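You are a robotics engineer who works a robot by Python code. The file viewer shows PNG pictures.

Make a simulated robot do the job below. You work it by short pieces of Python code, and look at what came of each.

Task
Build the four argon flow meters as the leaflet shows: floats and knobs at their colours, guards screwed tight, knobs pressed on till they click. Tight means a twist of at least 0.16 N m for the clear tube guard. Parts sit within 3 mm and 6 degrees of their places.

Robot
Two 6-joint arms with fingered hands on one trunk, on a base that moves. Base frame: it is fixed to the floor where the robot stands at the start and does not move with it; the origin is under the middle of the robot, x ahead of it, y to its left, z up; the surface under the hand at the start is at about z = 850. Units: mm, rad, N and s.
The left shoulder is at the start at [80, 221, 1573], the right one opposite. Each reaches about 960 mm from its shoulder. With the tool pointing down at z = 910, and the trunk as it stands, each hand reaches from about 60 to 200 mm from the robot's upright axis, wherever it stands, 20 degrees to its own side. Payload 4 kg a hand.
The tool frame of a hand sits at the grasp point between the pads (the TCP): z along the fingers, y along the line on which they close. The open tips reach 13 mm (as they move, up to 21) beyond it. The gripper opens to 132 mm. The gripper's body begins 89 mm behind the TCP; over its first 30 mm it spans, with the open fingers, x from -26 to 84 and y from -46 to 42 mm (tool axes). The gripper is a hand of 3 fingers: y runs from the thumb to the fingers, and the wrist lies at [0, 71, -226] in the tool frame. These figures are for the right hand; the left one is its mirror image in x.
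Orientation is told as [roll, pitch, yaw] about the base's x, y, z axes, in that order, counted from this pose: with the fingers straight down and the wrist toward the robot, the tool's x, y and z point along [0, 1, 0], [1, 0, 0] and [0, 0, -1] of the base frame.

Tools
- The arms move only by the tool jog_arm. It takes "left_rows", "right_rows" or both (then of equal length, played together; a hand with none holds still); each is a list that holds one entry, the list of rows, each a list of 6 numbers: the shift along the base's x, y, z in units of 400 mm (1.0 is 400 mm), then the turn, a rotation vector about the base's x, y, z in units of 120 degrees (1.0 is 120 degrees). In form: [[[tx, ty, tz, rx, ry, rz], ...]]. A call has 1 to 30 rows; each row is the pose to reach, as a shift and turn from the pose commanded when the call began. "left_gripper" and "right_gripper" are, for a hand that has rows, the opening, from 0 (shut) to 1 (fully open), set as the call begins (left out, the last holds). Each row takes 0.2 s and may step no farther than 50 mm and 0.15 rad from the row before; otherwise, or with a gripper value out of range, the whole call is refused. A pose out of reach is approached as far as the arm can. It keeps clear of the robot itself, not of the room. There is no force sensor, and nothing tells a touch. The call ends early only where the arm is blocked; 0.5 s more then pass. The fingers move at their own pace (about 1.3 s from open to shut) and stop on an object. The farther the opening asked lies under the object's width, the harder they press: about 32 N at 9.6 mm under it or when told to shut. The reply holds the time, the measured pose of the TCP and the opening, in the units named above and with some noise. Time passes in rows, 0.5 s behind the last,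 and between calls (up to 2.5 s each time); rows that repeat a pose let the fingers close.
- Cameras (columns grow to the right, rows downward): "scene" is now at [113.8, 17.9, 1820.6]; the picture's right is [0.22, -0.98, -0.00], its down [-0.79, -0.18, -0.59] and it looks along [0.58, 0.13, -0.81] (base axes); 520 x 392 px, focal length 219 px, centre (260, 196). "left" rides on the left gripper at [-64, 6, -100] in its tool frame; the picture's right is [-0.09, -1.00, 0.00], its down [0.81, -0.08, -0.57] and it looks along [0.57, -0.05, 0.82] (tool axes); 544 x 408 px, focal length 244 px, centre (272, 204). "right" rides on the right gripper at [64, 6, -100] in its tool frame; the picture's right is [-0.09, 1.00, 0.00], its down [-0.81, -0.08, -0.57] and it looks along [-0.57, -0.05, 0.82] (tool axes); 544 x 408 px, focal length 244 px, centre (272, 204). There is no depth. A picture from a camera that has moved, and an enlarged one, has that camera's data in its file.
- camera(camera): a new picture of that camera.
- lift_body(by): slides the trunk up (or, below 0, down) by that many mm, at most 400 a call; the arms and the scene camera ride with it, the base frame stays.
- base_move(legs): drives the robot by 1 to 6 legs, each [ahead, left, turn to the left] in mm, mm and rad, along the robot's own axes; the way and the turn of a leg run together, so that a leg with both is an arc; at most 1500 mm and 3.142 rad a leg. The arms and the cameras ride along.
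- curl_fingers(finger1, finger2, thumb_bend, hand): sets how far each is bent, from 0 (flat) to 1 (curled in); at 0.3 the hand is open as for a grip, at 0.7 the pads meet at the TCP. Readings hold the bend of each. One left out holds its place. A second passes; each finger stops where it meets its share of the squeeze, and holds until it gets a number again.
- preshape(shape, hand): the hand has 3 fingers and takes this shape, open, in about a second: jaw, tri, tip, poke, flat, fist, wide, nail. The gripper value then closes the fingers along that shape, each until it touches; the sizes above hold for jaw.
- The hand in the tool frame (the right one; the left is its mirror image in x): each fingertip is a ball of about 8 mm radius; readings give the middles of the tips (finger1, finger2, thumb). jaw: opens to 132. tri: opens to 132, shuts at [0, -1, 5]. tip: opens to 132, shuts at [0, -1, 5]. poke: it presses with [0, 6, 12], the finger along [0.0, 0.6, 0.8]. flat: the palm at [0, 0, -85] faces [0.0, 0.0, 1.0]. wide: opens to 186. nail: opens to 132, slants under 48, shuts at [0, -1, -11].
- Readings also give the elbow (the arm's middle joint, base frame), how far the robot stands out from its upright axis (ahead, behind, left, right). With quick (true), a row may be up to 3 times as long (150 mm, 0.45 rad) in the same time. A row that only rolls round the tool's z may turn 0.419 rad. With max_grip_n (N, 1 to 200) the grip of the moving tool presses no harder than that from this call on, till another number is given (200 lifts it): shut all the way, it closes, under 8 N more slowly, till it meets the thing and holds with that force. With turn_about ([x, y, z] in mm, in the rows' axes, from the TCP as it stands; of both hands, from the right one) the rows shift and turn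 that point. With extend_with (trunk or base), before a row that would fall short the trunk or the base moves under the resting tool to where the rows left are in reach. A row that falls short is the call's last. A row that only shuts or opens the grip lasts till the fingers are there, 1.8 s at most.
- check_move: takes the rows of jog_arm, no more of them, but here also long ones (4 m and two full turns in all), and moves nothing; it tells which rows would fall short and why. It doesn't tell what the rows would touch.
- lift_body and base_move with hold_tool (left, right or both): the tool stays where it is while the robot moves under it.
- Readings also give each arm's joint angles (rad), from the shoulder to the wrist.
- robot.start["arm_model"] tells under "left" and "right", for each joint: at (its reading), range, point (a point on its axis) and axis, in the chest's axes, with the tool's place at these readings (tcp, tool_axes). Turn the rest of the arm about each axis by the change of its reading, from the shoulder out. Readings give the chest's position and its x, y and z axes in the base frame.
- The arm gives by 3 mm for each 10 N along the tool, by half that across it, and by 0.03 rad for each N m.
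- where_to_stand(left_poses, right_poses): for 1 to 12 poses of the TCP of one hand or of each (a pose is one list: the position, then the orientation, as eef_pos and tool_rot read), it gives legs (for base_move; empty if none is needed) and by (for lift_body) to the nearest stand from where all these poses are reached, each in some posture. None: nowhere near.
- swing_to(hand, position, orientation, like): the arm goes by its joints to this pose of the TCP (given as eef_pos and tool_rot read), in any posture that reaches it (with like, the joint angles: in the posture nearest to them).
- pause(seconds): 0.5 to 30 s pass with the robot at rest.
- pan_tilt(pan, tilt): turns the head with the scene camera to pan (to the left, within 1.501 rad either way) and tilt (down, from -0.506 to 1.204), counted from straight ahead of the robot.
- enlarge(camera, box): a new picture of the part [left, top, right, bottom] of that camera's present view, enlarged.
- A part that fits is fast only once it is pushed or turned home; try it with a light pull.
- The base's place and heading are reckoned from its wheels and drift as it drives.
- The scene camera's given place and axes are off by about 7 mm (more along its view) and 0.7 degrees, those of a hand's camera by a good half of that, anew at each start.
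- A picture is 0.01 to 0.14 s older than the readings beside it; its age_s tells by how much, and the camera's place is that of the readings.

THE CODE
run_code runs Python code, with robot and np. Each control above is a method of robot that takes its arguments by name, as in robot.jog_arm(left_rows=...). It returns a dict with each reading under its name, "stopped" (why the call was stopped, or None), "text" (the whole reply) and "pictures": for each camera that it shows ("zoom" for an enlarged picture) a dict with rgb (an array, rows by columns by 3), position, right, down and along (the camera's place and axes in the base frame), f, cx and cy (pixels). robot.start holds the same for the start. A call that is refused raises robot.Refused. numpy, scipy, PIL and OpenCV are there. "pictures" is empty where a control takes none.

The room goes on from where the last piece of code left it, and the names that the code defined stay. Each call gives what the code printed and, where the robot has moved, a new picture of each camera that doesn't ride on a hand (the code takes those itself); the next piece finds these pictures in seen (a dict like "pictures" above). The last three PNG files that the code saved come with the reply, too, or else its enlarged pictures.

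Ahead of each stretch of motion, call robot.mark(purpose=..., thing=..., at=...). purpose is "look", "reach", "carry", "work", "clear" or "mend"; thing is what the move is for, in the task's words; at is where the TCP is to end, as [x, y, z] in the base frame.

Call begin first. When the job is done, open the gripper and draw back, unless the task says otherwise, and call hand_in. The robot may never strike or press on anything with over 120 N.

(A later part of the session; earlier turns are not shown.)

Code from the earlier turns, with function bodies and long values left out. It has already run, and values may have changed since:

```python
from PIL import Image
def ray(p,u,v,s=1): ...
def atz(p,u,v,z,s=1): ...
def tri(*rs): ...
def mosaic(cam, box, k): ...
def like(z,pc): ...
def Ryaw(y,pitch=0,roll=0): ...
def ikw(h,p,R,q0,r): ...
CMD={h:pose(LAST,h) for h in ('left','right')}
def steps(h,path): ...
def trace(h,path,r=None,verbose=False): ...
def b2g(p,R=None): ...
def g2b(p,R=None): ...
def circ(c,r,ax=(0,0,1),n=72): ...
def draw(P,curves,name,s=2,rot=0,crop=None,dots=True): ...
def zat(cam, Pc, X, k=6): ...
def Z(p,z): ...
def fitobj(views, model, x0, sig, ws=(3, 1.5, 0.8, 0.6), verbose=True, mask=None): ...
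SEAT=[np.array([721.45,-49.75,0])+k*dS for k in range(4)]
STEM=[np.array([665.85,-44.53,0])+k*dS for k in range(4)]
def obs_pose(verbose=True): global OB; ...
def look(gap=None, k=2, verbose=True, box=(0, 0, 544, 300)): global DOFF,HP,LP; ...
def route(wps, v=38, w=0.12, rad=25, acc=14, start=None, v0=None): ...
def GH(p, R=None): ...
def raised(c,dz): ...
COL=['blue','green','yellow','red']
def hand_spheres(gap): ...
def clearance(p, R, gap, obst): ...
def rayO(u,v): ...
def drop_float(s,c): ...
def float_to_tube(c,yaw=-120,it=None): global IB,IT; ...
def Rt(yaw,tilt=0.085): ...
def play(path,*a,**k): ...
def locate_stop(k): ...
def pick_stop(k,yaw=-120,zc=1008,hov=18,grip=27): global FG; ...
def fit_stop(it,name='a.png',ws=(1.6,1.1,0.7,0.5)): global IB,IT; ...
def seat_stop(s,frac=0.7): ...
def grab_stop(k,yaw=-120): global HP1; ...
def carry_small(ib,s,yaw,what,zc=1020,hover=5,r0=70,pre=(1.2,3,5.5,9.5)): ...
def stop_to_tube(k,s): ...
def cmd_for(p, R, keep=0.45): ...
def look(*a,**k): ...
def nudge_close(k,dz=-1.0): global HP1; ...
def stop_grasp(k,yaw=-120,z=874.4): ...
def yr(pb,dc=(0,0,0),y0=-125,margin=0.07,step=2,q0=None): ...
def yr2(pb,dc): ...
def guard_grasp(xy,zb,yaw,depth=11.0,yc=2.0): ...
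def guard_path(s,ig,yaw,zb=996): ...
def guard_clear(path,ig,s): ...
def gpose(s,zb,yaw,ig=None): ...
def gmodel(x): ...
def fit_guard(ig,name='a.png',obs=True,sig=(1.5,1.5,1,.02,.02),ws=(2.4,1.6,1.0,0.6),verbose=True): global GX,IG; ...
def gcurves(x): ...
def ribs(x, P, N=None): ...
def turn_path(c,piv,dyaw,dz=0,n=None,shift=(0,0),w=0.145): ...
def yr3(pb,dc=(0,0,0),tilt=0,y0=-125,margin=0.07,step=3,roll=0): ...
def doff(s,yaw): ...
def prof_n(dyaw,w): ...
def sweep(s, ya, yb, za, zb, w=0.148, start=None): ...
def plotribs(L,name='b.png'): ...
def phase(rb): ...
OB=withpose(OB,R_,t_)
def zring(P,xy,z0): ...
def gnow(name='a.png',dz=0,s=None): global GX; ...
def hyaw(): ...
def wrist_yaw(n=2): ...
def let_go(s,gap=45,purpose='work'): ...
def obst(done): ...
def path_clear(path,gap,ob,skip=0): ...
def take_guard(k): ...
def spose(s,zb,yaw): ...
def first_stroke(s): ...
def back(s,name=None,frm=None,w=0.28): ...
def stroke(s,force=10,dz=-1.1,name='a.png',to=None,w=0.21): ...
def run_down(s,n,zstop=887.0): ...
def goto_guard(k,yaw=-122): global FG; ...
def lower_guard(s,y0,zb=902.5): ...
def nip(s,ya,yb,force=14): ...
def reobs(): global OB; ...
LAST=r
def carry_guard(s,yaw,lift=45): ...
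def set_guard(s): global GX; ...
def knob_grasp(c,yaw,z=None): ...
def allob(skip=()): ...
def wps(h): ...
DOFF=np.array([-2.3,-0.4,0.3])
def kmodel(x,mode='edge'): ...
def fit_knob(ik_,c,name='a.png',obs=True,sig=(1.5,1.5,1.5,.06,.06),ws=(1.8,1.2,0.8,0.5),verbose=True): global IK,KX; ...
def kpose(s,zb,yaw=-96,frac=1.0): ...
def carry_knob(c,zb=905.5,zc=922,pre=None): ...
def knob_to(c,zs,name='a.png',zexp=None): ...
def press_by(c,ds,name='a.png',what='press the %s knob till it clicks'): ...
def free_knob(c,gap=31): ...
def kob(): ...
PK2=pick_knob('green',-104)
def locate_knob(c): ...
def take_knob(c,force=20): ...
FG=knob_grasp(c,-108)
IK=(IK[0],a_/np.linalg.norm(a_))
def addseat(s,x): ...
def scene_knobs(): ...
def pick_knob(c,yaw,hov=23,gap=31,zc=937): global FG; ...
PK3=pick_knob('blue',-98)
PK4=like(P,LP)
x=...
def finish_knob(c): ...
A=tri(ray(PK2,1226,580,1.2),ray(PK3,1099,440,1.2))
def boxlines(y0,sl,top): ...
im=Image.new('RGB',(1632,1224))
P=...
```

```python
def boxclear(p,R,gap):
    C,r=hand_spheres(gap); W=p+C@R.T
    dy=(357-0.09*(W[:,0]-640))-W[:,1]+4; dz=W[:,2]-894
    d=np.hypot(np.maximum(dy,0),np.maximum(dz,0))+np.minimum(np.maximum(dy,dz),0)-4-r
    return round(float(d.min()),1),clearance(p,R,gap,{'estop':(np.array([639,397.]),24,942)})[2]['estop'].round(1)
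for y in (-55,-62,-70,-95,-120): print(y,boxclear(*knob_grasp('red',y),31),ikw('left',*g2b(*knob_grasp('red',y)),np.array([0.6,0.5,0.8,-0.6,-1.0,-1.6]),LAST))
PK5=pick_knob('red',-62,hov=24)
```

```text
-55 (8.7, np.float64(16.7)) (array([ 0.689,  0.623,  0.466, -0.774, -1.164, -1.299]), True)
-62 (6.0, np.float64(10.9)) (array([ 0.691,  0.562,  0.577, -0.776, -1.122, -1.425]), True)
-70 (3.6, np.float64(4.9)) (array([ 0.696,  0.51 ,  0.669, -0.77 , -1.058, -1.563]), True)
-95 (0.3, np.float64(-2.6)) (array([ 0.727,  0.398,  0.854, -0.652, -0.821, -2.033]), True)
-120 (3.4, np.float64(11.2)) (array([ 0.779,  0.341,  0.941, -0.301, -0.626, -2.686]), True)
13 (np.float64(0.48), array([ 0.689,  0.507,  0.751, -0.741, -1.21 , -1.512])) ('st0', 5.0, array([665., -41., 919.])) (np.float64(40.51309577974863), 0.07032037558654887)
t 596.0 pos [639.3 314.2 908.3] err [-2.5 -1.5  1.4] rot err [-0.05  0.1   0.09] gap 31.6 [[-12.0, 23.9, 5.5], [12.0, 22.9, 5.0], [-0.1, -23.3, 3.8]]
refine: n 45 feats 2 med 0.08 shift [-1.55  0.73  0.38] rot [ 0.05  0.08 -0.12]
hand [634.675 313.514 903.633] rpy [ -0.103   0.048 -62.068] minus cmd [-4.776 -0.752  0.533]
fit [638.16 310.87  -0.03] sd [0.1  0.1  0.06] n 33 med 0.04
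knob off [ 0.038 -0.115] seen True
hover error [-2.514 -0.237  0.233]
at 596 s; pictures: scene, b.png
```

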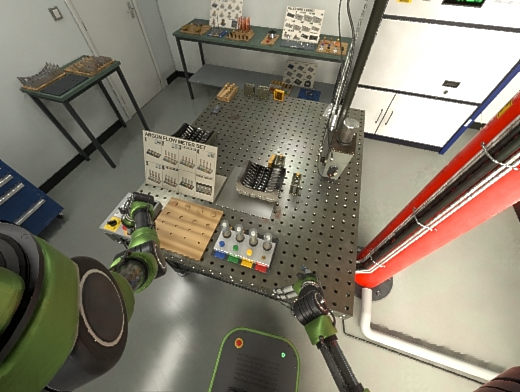

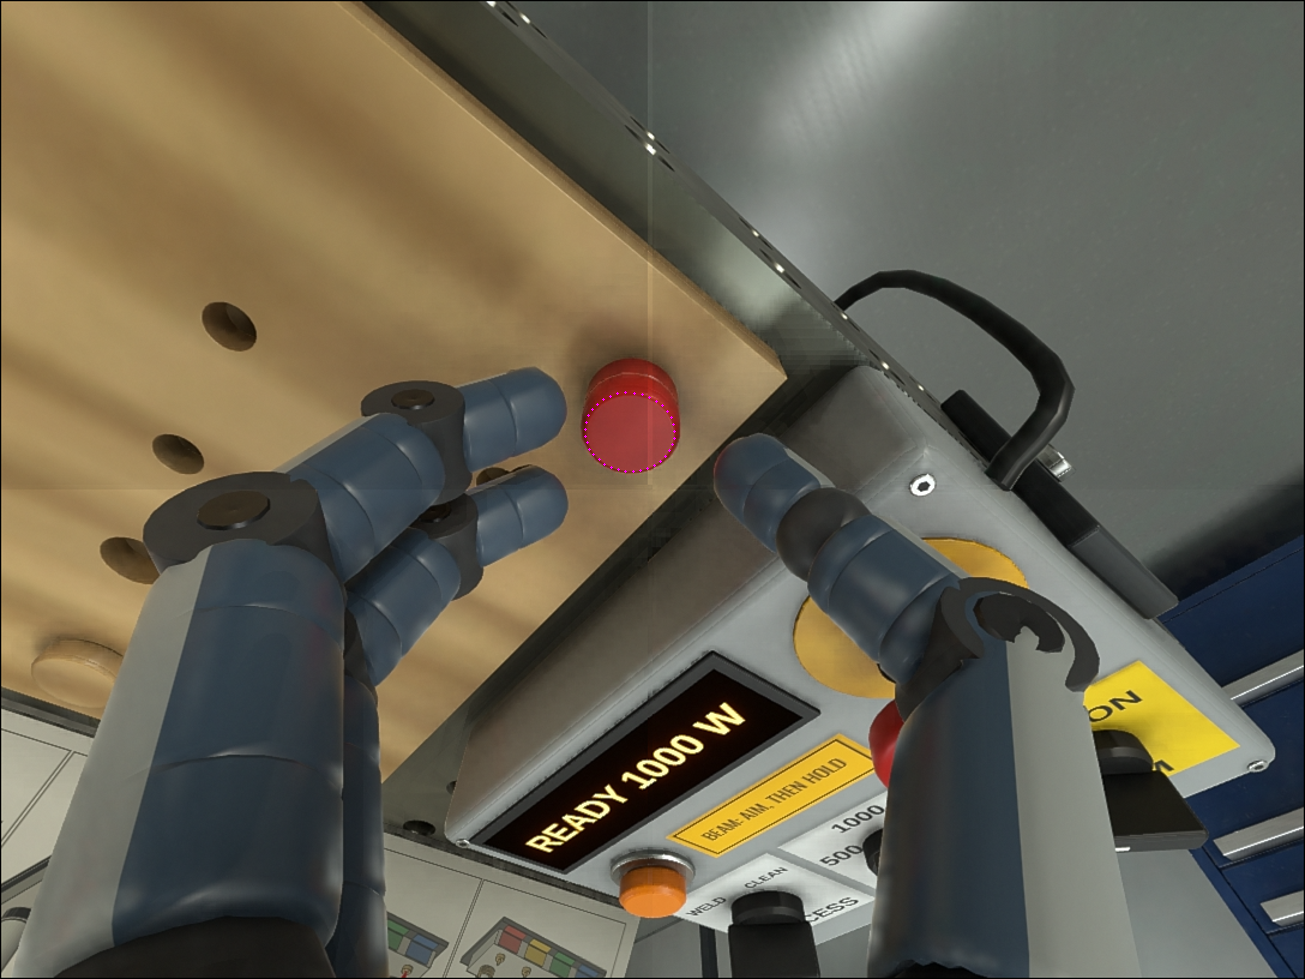

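```python
pts=np.array([atz(PK5,u/1.2,v/1.2,896.5)[:2] for u,v in [(795,635),(803,598),(812,670),(850,694),(935,539),(985,546),(1020,575)]])
A_=np.c_[2*pts,np.ones(len(pts))]; s_=np.linalg.lstsq(A_,(pts**2).sum(1),rcond=None)[0]; ES=s_[:2]; print('disc centre',ES,'r',np.sqrt(s_[2]+ES@ES))
print('screws',atz(PK5,922/1.2,485/1.2,897),atz(PK5,463/1.2,843/1.2,897),'bezel',tri(ray(PK5,711,651,1.2),ray(PK3,1099,440,1.2),ray(PK2,1226,580,1.2)))
print('foot',[atz(PK5,u/1.2,v/1.2,850).round(1) for u,v in [(855,368),(660,540),(480,715)]])
print('mushroom edge at z 925/935',atz(PK5,869/1.2,740/1.2,925),atz(PK5,869/1.2,740/1.2,935))
print(clearance(*FG,31,{'estop':(ES,20,942)})[2])
xs=np.linspace(605,800,60); f=lambda dy,z:np.stack([xs,357-0.09*(xs-640)+dy,0*xs+z],-1)
draw(PK5,[(f(0,850),(0,255,255)),(f(0,893),(255,0,255)),(f(4,897),(255,255,0)),circ([*ES,925],20),circ([*ES,935],18)],'a.png',1.4)
```

```text
disc centre [641.972 402.261] r 30.62018692959596
screws [607.485 369.884 897.   ] [821.939 349.242 897.   ] bezel (array([676.734, 362.005, 898.756]), [0.5, 0.2, 0.6])
foot [array([602.4, 362.6, 850. ]), array([685.3, 351.1, 850. ]), array([811.9, 339.8, 850. ])]
mushroom edge at z 925/935 [658.51  392.515 925.   ] [648.704 378.451 935.   ]
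{'estop': np.float64(20.983809026886163), 'board': np.float64(0.4999999999998863)}
at 596 s; pictures: a.png
```

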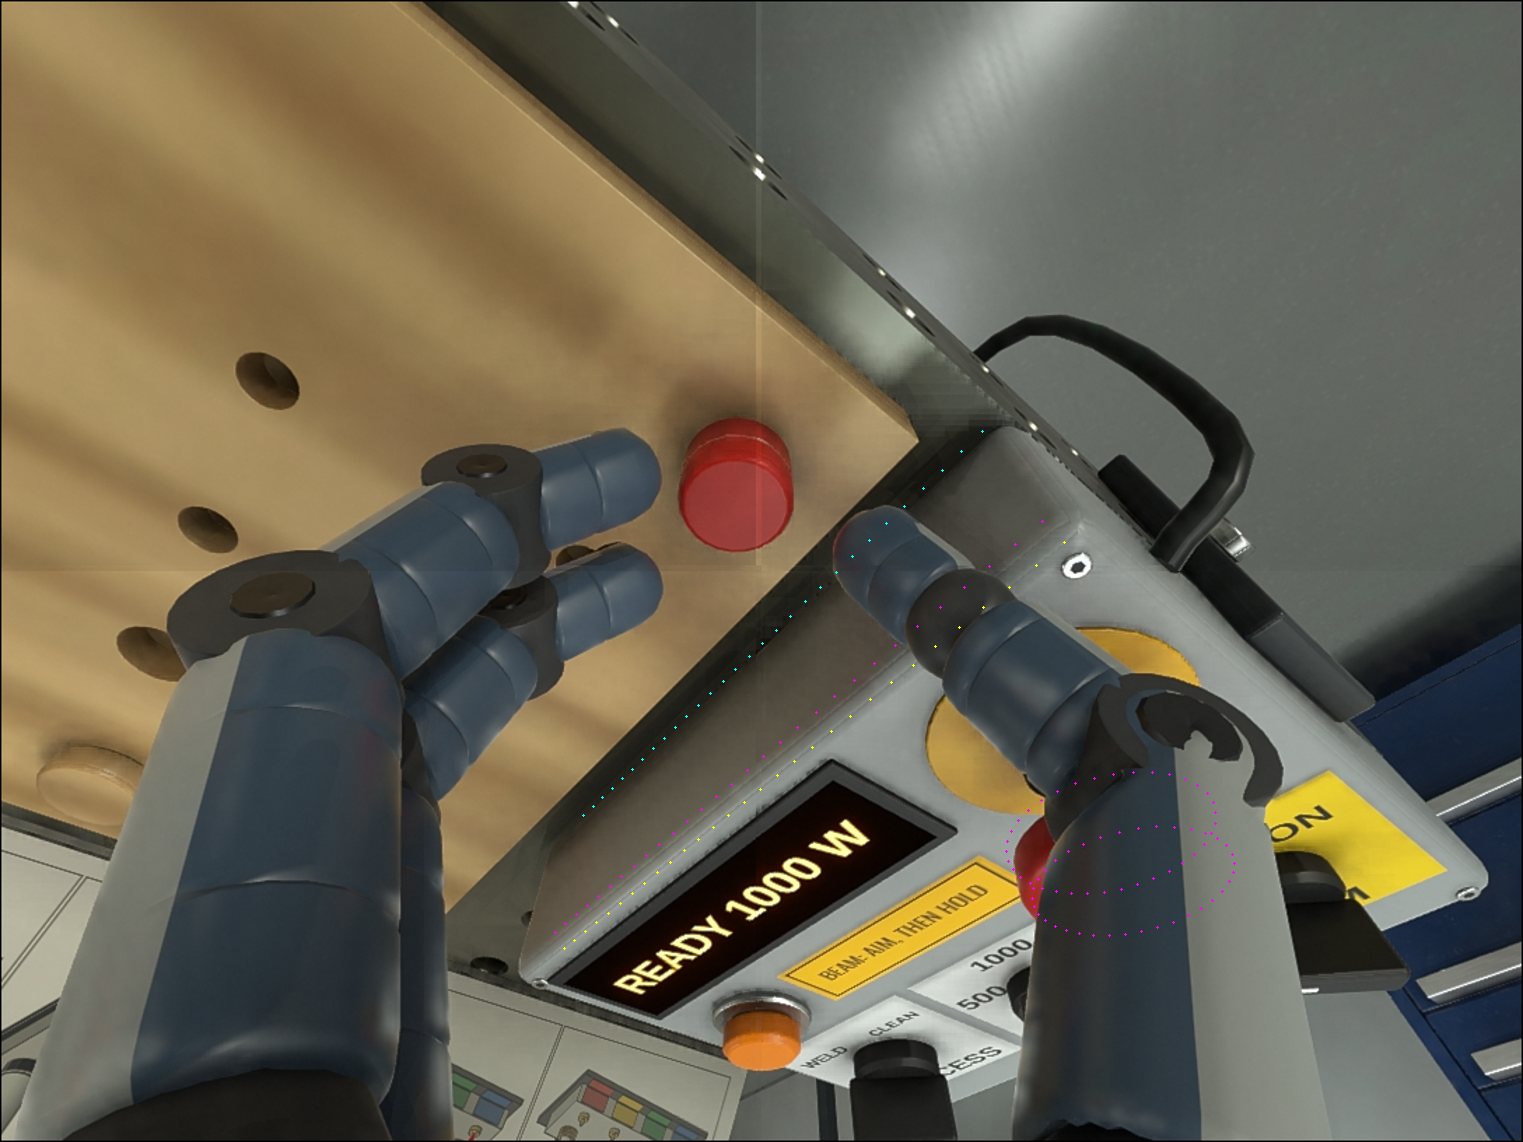

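```python
DMEAN=np.array([-3.7,-0.2,0.5])
print(take_knob('red'))
DMEAN=DOFF.copy()
```

```text
t 597.4 pos [641.6 315.  884.6] err [-2.2 -0.6  1.9] rot err [-0.05  0.1   0.09] gap 31.6 [[-12.0, 23.9, 5.5], [12.0, 22.9, 5.0], [-0.1, -23.3, 3.8]]
refine: n 52 feats 2 med 0.09 shift [-0.65  1.45  0.29] rot [ 0.05 -0.   -0.1 ]
hand [636.85  314.934 879.532] rpy [ -0.023   0.046 -62.042] minus cmd [-4.523  0.735  0.647]
grasp error [-0.339  1.184  0.132] tool [ 0.256 -1.205 -0.131]
fit [638.08 310.92  -0.03] sd [0.11 0.12 0.06] n 35 med 0.09
knob off [-0.071  0.054] seen True
error before closing [ 0.293 -1.123 -0.131]
t 599.1 pos [642.  314.6 884.4] err [-1.8 -1.   1.7] rot err [-0.05  0.1   0.09] gap 17.8 [[-11.1, 17.2, 4.6], [12.6, 15.8, 5.6], [0.5, -14.2, 3.2]]
refine: n 32 feats 1 med 0.11 shift [-0.51  0.79 -0.09] rot [ 0.01 -0.01  0.04]
hand [637.111 314.162 879.038] rpy [ -0.031   0.02  -61.905] minus cmd [-4.261 -0.037  0.153]
knob bottom [637.93 309.96 868.5 ] tilt [ 3.1 -3.8] | in hand [-1.2  4.1 10.5] [ 0.016  0.084 -0.996] sd [0.25 0.29 0.39 0.01 0.02] n 38 0.09
True
at 599 s; pictures: scene, a.png
```

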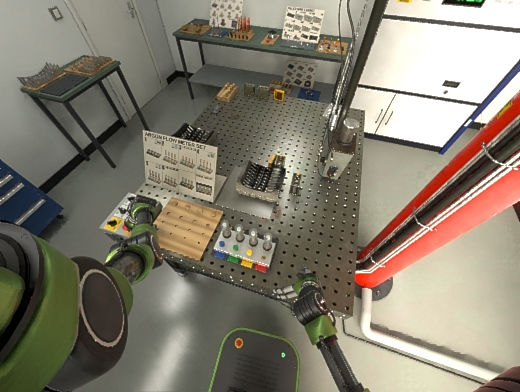

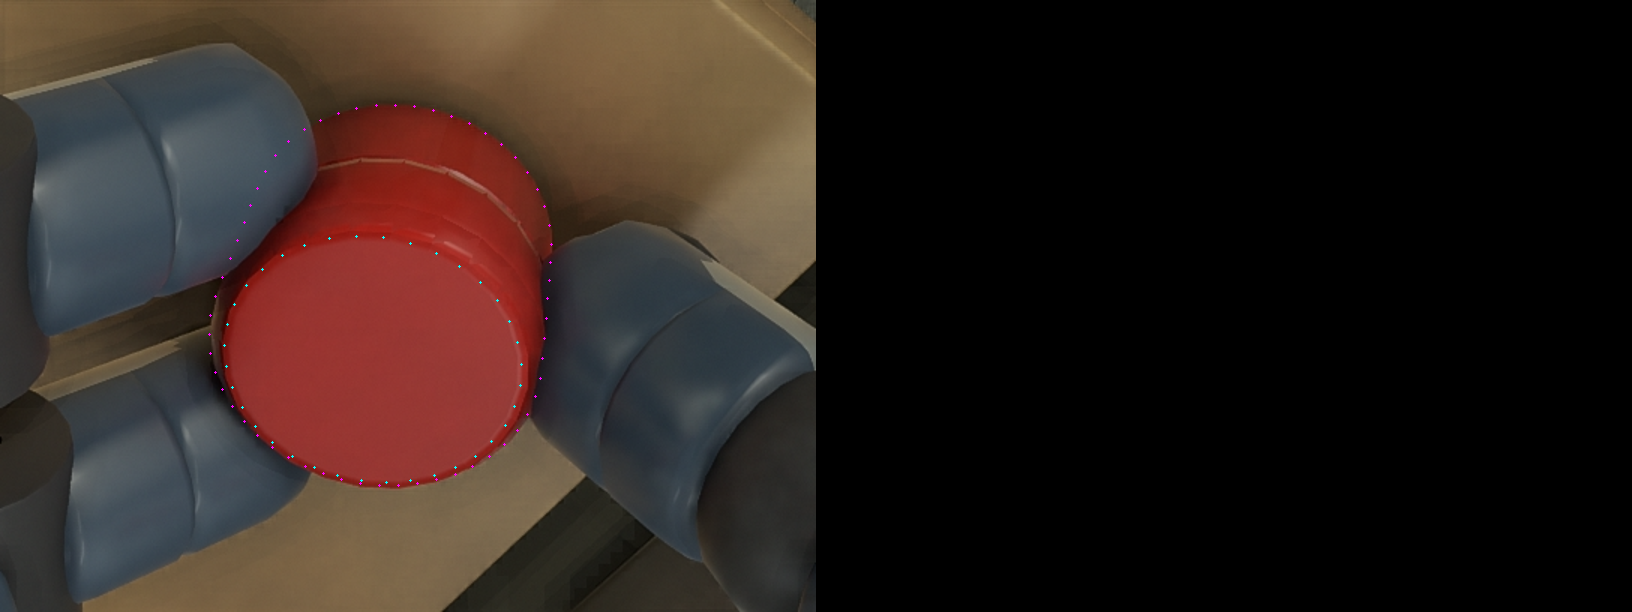

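```python
a_=np.array([0.0,0.074,-1]); IK=(IK[0],a_/np.linalg.norm(a_))
s=3; h=GH(*kpose(s,905.5,-98)); a=CMD['left']
path=route([raised(a,60),(h[0]+np.array([-4,14,21]),h[1]),h],rad=[42,36],v=44,acc=14,v0=6)
ob=kob(); ob.pop('st3'); pc=path_clear(path,18,ob,skip=2); print(len(path),trace('left',path),pc,steps('left',path),[boxclear(b2g(p)+[-4,0,0],b2g(p,R)[1],18) for p,R in path[:4]])
print(np.array([(b2g(p)+b2g(p,R)[1]@IK[0]).round(0) for p,R in path]).T); assert pc[1]>6
robot.mark(purpose='carry',thing='red knob to its stem',at=raised(h,-13)[0].tolist())
play(path); look(); obs_pose(False); x=fit_knob(IK,'red'); print('off',x[:2]-STEM[3][:2])
if fitobj.n>30 and fitobj.med<0.2 and np.linalg.norm(x[:2]-STEM[3][:2])<2.5 and np.abs(x[3:5]).max()<0.05:
    x=knob_to('red',(904.2,902.5,900.5,898,895.5),name='b.png')
```

```text
17 (np.float64(0.27), array([-0.496,  0.155,  1.324, -0.584, -1.704, -1.224])) ('st2', 12.1, array([ 645., -204.,  934.])) (np.float64(43.88816412521078), 0.0676153029905592) [(12.1, np.float64(12.1)), (21.9, np.float64(14.7)), (49.6, np.float64(42.6)), (87.0, np.float64(75.4))]
[[ 642.  642.  642.  643.  643.  643.  643.  644.  644.  644.  644.  645.  645.  645.  646.  648.  649.]
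 [ 310.  310.  293.  252.  209.  165.  121.   77.   33.  -11.  -55.  -99. -143. -187. -220. -237. -241.]
 [ 874.  894.  922.  928.  928.  928.  928.  927.  927.  927.  927.  927.  927.  926.  922.  911.  905.]]
t 603.7 pos [ 654.3 -236.4  918.9] err [-1.4 -1.3 -0.3] rot err [0.12 0.1  0.04] gap 17.5 [[-11.1, 17.2, 4.6], [10.9, 15.7, 4.2], [0.5, -14.2, 3.2]]
refine: n 485 feats 25 med 0.16 shift [ 0.37 -0.59 -0.22] rot [0.16 0.1  0.04]
hand [ 648.378 -237.577  915.473] rpy [ -0.16   -4.07  -98.014] minus cmd [-2.934 -0.986  0.062]
knob bottom [ 647.11 -242.17  905.13] tilt [-1.3  0.1] | in hand [-0.6  4.  10.7] [-0.026  0.072 -0.997] sd [0.18 0.21 0.17 0.01 0.02] n 43 0.13
off [ 0.006 -0.537]
t 605.2 pos [ 654.5 -235.3  911. ] err [-1.1 -0.3  1.6] rot err [-0.18 -0.3  -0.03] gap 17.2 [[-12.3, 15.7, 5.0], [10.9, 15.7, 4.2], [0.5, -14.2, 3.2]]
refine: n 370 feats 20 med 0.17 shift [ 0.15 -0.19  0.99] rot [ 0.01 -0.07 -0.  ]
hand [ 648.932 -236.821  906.612] rpy [ -1.159  -4.392 -97.917] minus cmd [-2.267 -0.419  0.983]
knob bottom [ 647.46 -241.48  896.3 ] tilt [-0.3  0.6] | in hand [-0.6  4.  10.7] [-0.027  0.067 -0.997] sd [0.19 0.23 0.18 0.01 0.02] n 43 0.1
off [0.364 0.155]
at 605 s; pictures: scene, a.png, b.png
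```

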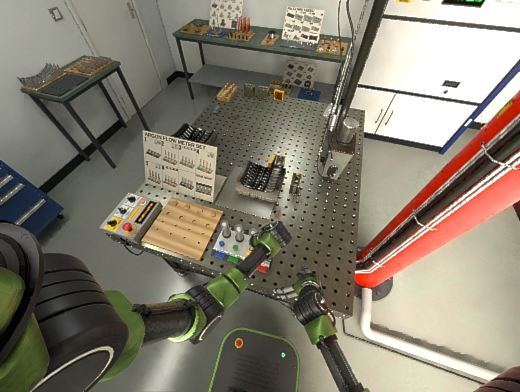

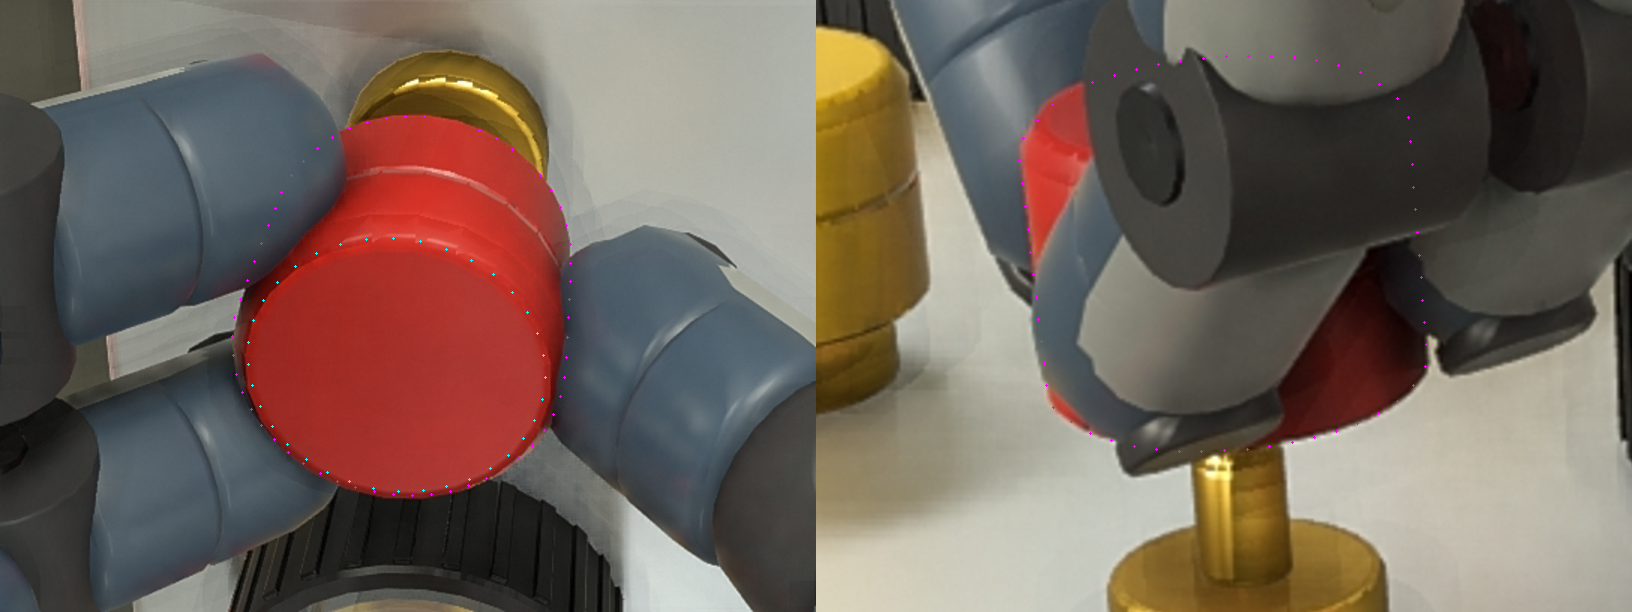

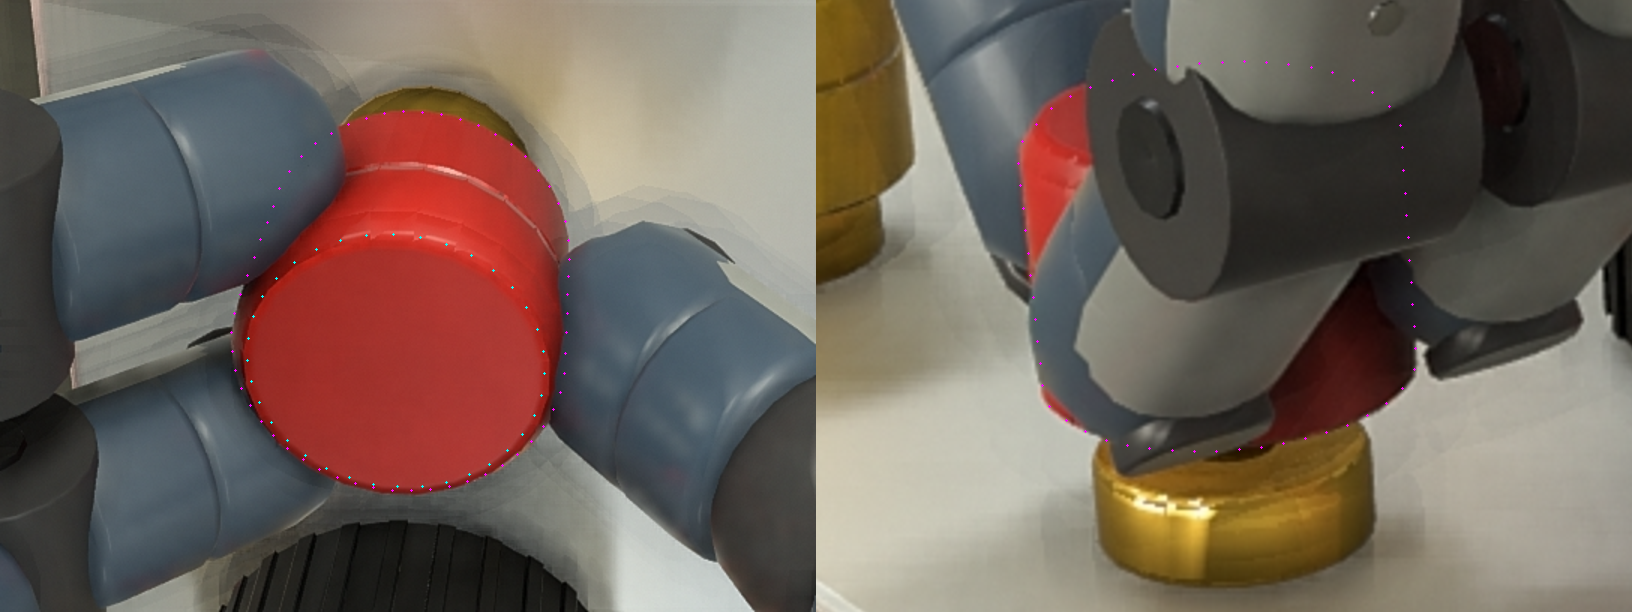

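```python
finish_knob('red')
```

```text
t 606.6 pos [ 653.9 -235.2  904.3] err [-1.7 -0.2  7.5] rot err [-0.13  0.04 -0.11] gap 18.4 [[-12.3, 16.0, 3.3], [10.9, 15.7, 4.2], [0.5, -14.2, 3.2]]
refine: n 320 feats 18 med 0.17 shift [ 0.18 -0.19  3.17] rot [ 0.03 -0.07 -0.05]
hand [ 648.563 -237.327  900.535] rpy [ -1.338  -4.238 -97.968] minus cmd [-2.636 -0.926  7.52 ]
knob bottom [ 647.03 -241.68  892.3 ] tilt [-0.9  0.3] | in hand [-0.7  3.9  8.6] [-0.04   0.071 -0.997] sd [0.16 0.21 0.2  0.01 0.01] n 51 0.09
off [-0.066 -0.052] force about 24 N
t 607.7 pos [ 653.9 -235.3  905.6] err [-1.7 -0.3 -1.9] rot err [-0.    0.14 -0.18] gap 17.9 [[-12.4, 17.4, 4.3], [10.9, 15.7, 4.2], [0.5, -14.2, 3.2]]
refine: n 332 feats 18 med 0.17 shift [ 0.39 -0.34 -0.95] rot [ 0.07  0.05 -0.03]
hand [ 648.416 -237.002  902.323] rpy [ -1.516  -4.219 -97.964] minus cmd [-2.783 -0.6   -1.392]
knob bottom [ 646.97 -241.6   892.37] tilt [-0.9 -0.6] | in hand [-0.5  4.  10.3] [-0.041  0.086 -0.995] sd [0.17 0.21 0.17 0.01 0.02] n 49 0.09
off [-0.126  0.03 ] force about -6 N
hand sprang up 1.99 mm -> pull 6.6 N
knob bottom [ 647.01 -241.67  892.45] tilt [-1.4 -0.3] | in hand [-0.7  3.5 12.2] [-0.049  0.082 -0.995] sd [0.14 0.14 0.17 0.01 0.01] n 67 0.1
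off [-0.094 -0.038]
at 609 s; pictures: scene, c.png, b.png, a.png
```

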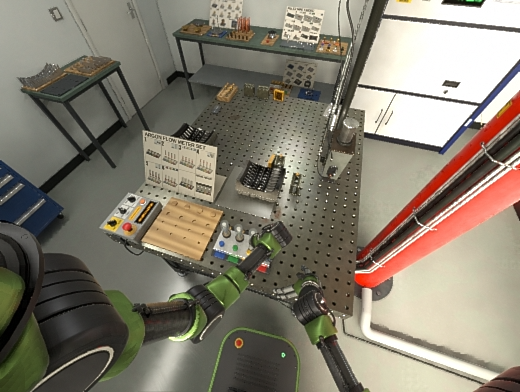

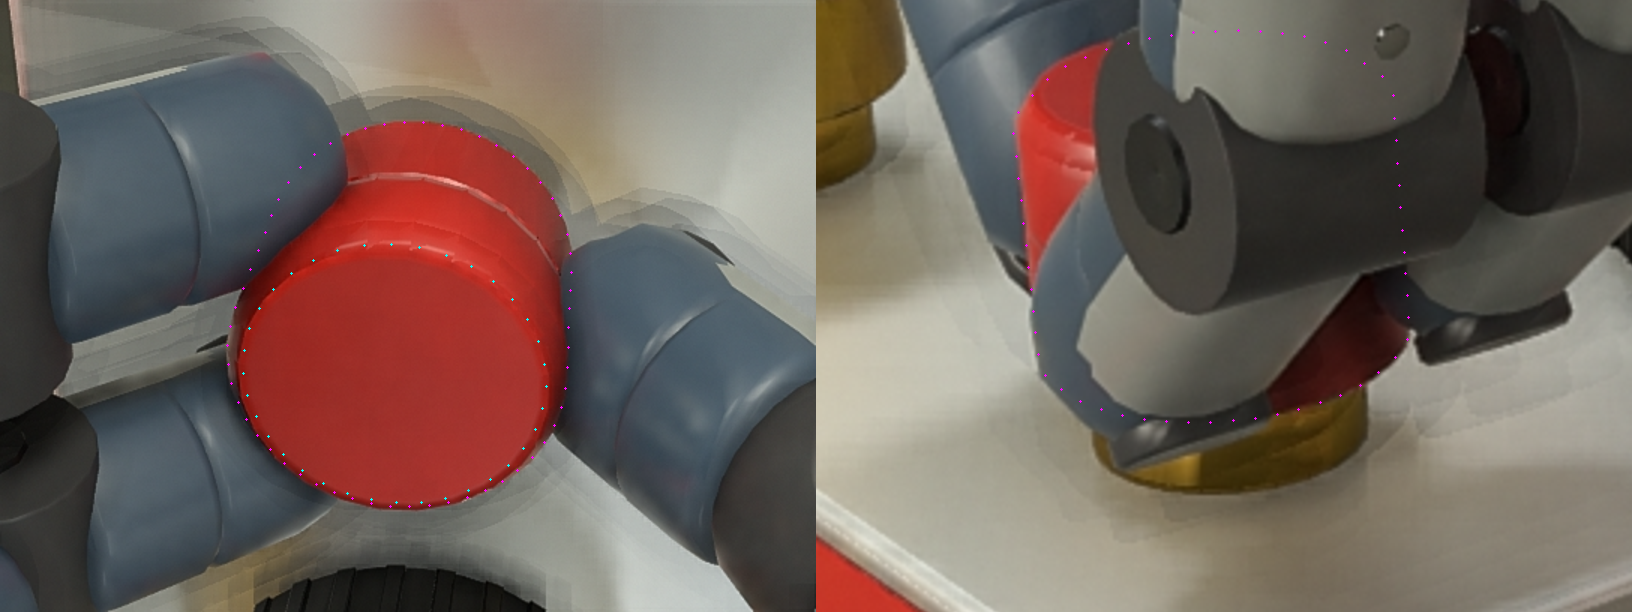

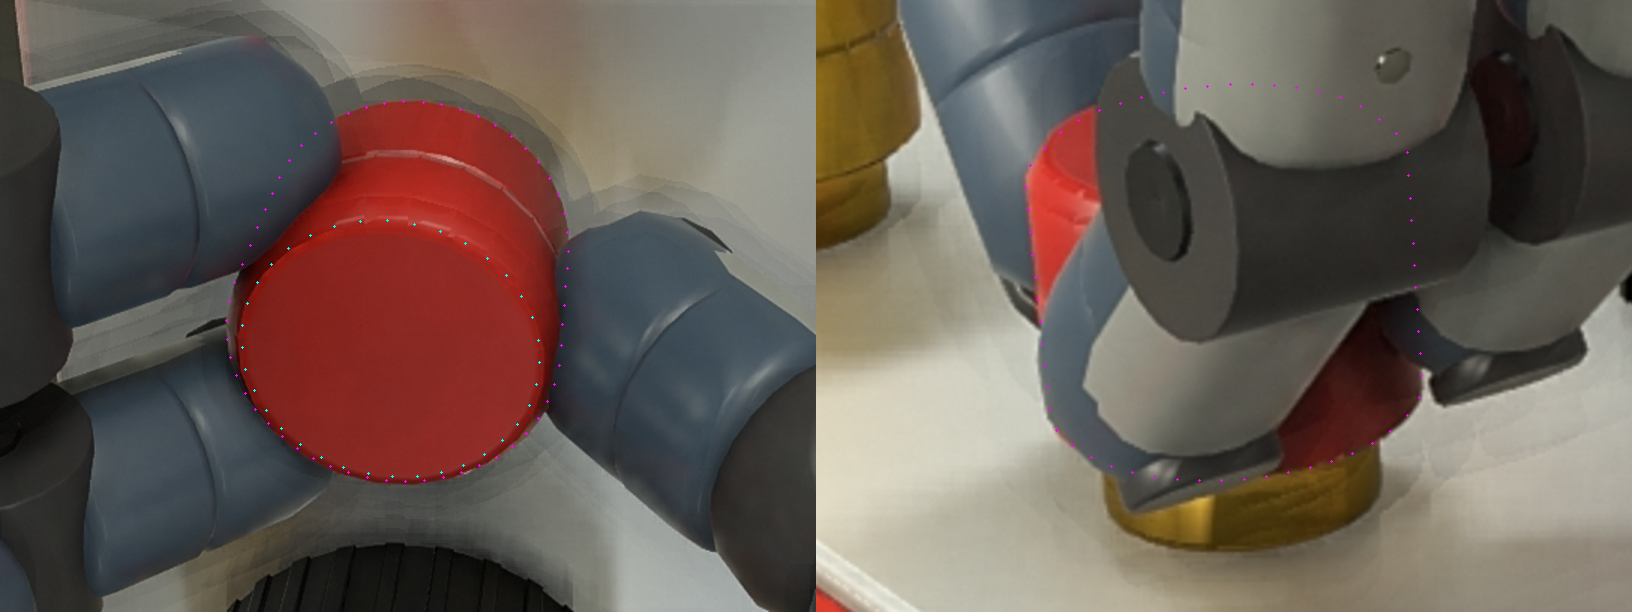

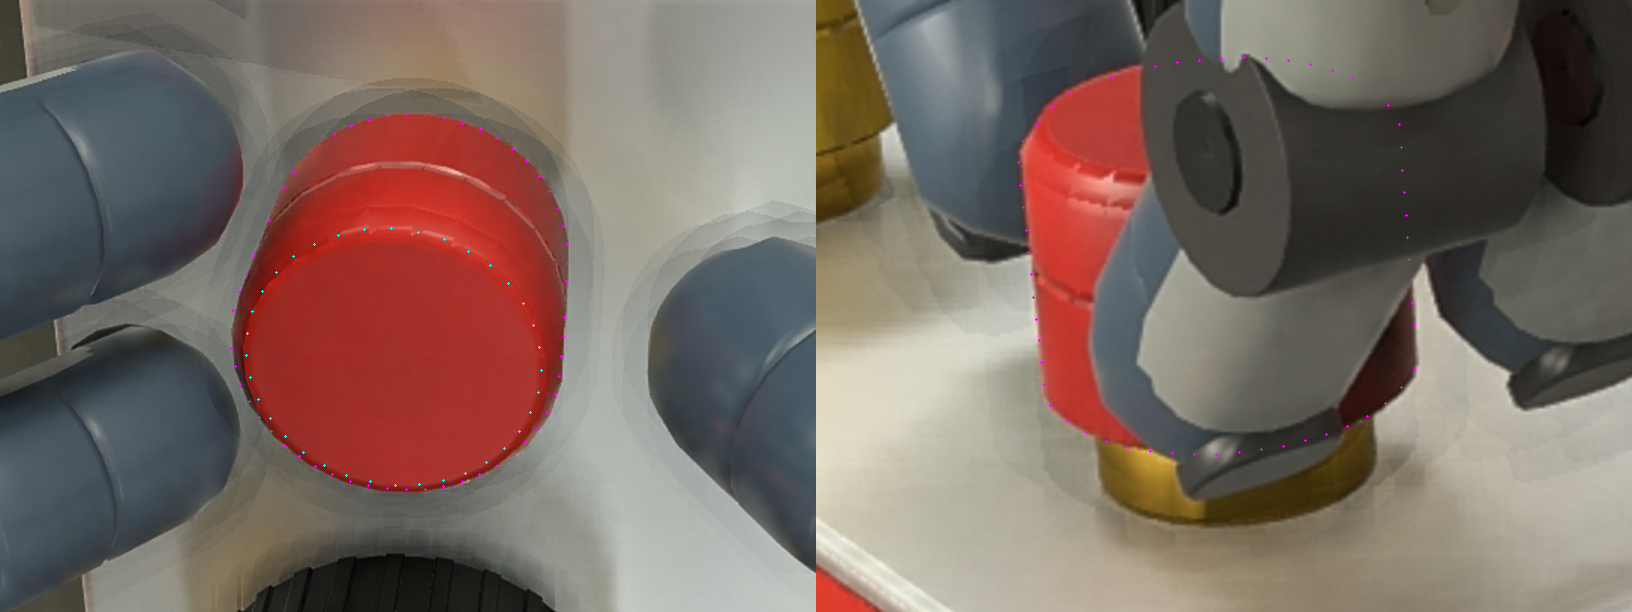

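```python
a=CMD['left']; g=(g2b(np.array([570.,-130,990.])),Ryaw(np.radians(-105)))
w1=(a[0]+np.array([-2,0,38]),a[1])
path=route([w1,g],rad=[14],v=38,acc=12,v0=9); pc=path_clear(path,44,kob(),skip=1); print(len(path),trace('left',path),pc); assert pc[1]>3
robot.mark(purpose='clear',thing='finished flow meters',at=g[0].tolist())
play(path,grip=44); look(); obs_pose()
P,_=mosaic('right',[136,60,408,264],4); P=like(P,OB)
cv=[]
for k in range(4): cv+=[circ(Z(SEAT[k],987.9),7.7),circ(Z(SEAT[k],886.3),20.5),circ(Z(STEM[k],909.9),10.5)]
zo=zat('right',OB,Z(0.5*(SEAT[2]+STEM[2]),935),2.6); draw(zo,cv,'a.png',2.6,180)
P,_=mosaic('left',[60,120,484,408],3); P=like(P,LP); draw(P,[],'b.png',1.1,180)
z=robot.enlarge(camera='scene',box=[95,120,335,301])['pictures']['zoom']; draw(z,[],'c.png',2.6)
```

```text
8 (np.float64(0.21), array([-0.372, -0.19 ,  1.907, -0.706, -1.755, -1.582])) ('st3', 9.3, array([ 648., -237.,  919.]))
t 611.1 pos [ 572.  -128.1  996.5] err [-2.   0.8  2.7] rot err [-0.14 -0.08  0.03] gap 43.3 [[-12.3, 29.6, 5.4], [12.2, 29.5, 5.8], [-0.3, -31.5, 4.1]]
refine: n 629 feats 25 med 0.16 shift [ 0.87 -0.25  0.34] rot [-0.06 -0.03 -0.03]
hand [ 567.257 -130.421  991.04 ] rpy [   0.085   -0.124 -105.263] minus cmd [-2.743 -0.421  1.04 ]
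refine: n 685 feats 25 med 0.14 shift [-0.38  0.41  0.08] rot [-0.02 -0.02 -0.01]
at 611 s; pictures: scene, a.png, b.png, c.png
```

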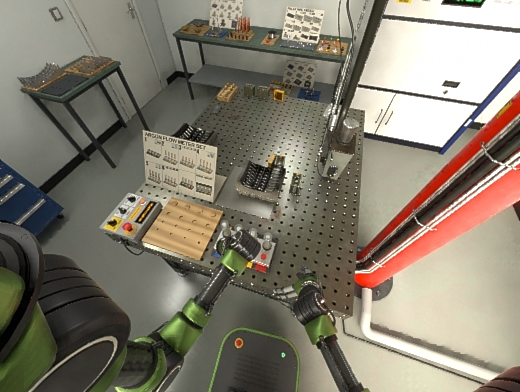

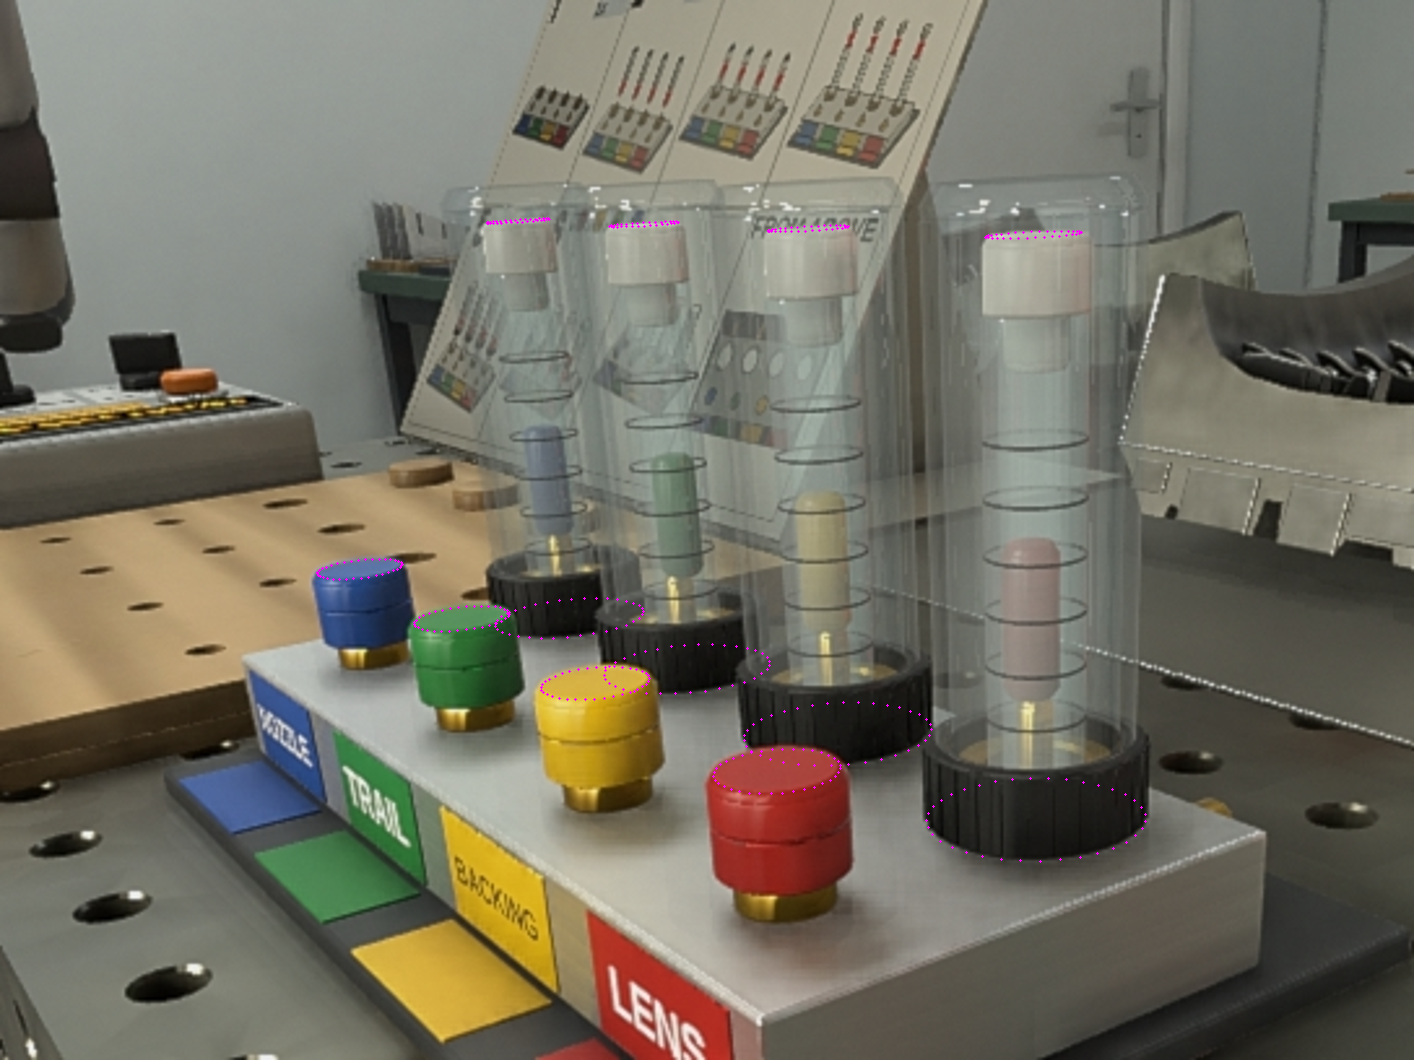

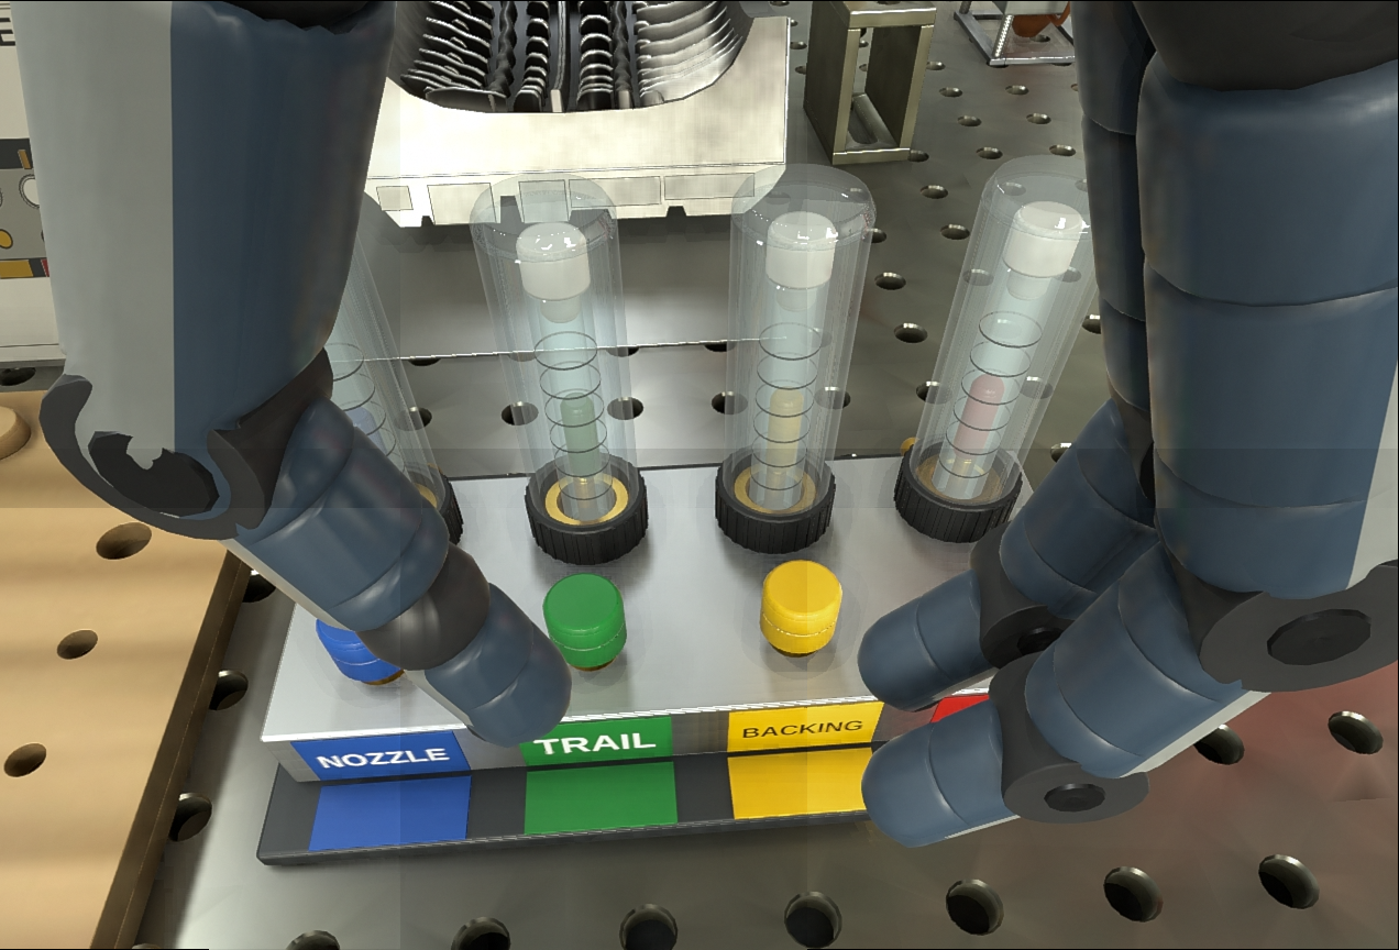

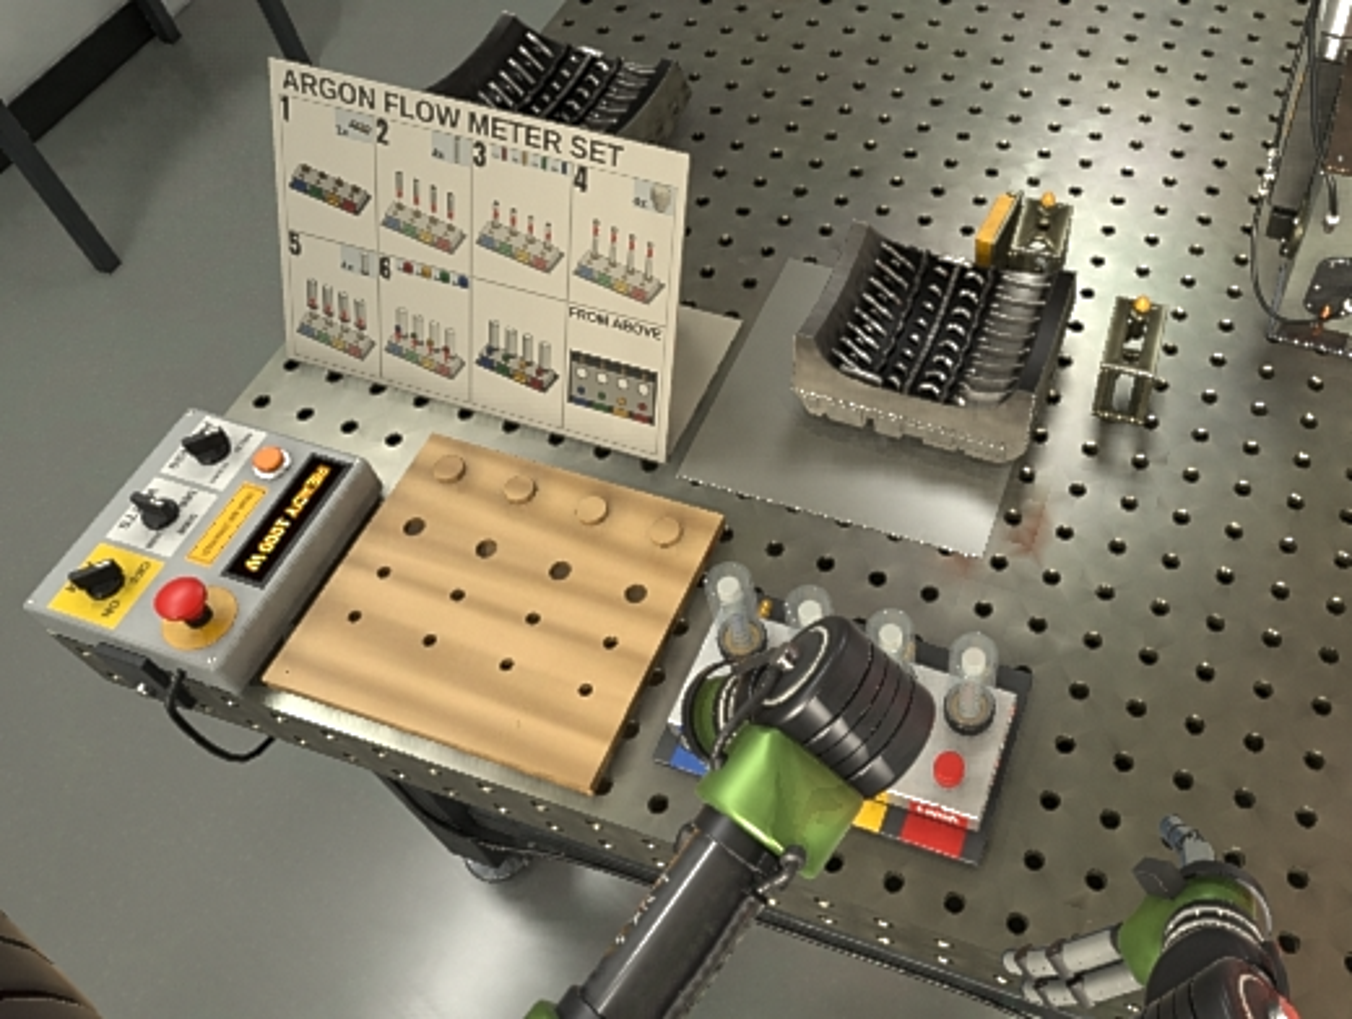

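```python
for k,ref in enumerate((5.1,11.9,12.8,1.3)):
    xy=np.array([(721.47,-49.95),(715.15,-115.46),(708.98,-180.98),(702.75,-246.96)][k]); x=np.array([*xy,886.25,0,0])
    zo=zat('right',OB,x[:3]+[0,0,5],6); print(COL[k],'rib phase %.1f (was %.1f)'%(phase(ribs(x,zo)),ref),'ring z %.2f'%zring(zo,x[:3],886.25))
z=zat('right',OB,Z(SEAT[1],915),5); draw(z,[],'a.png',2,180)
```

```text
blue rib phase 5.2 (was 5.1) ring z 886.31
green rib phase 11.0 (was 11.9) ring z 886.35
yellow rib phase 12.4 (was 12.8) ring z 887.15
red rib phase 1.1 (was 1.3) ring z 886.11
at 611 s; pictures: a.png
```

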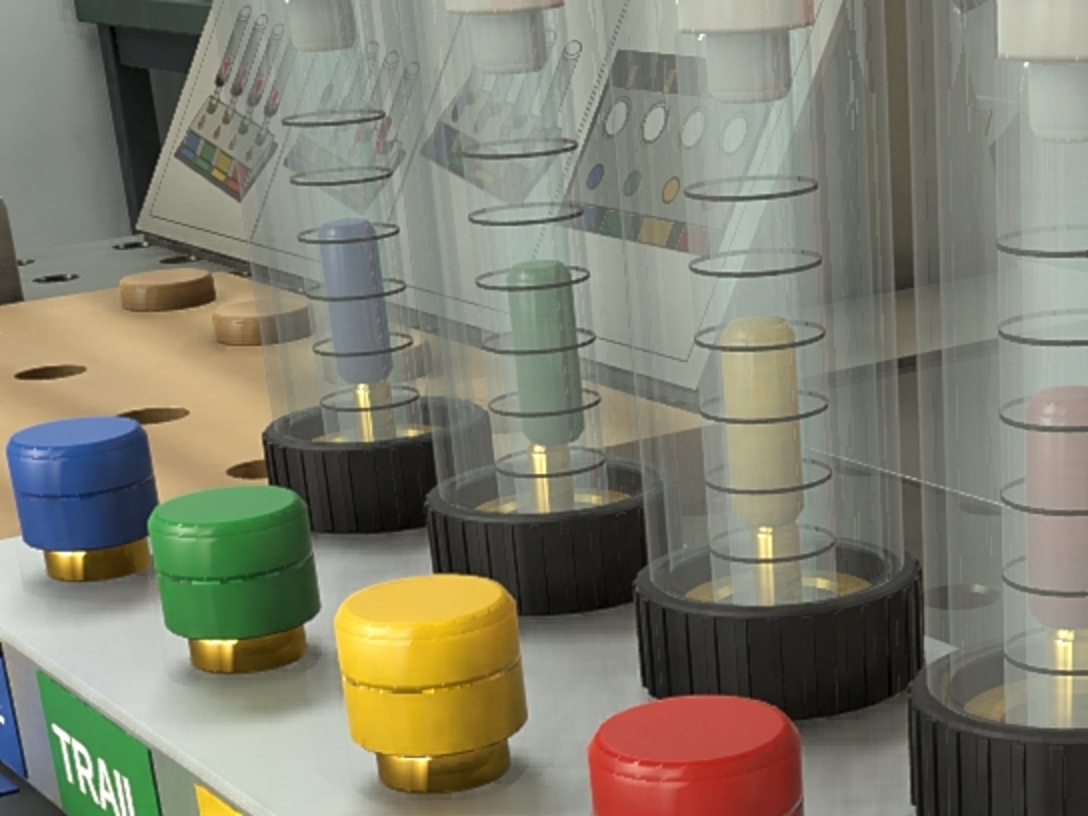

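Request:
hand_in()

```text
Handed in.
```

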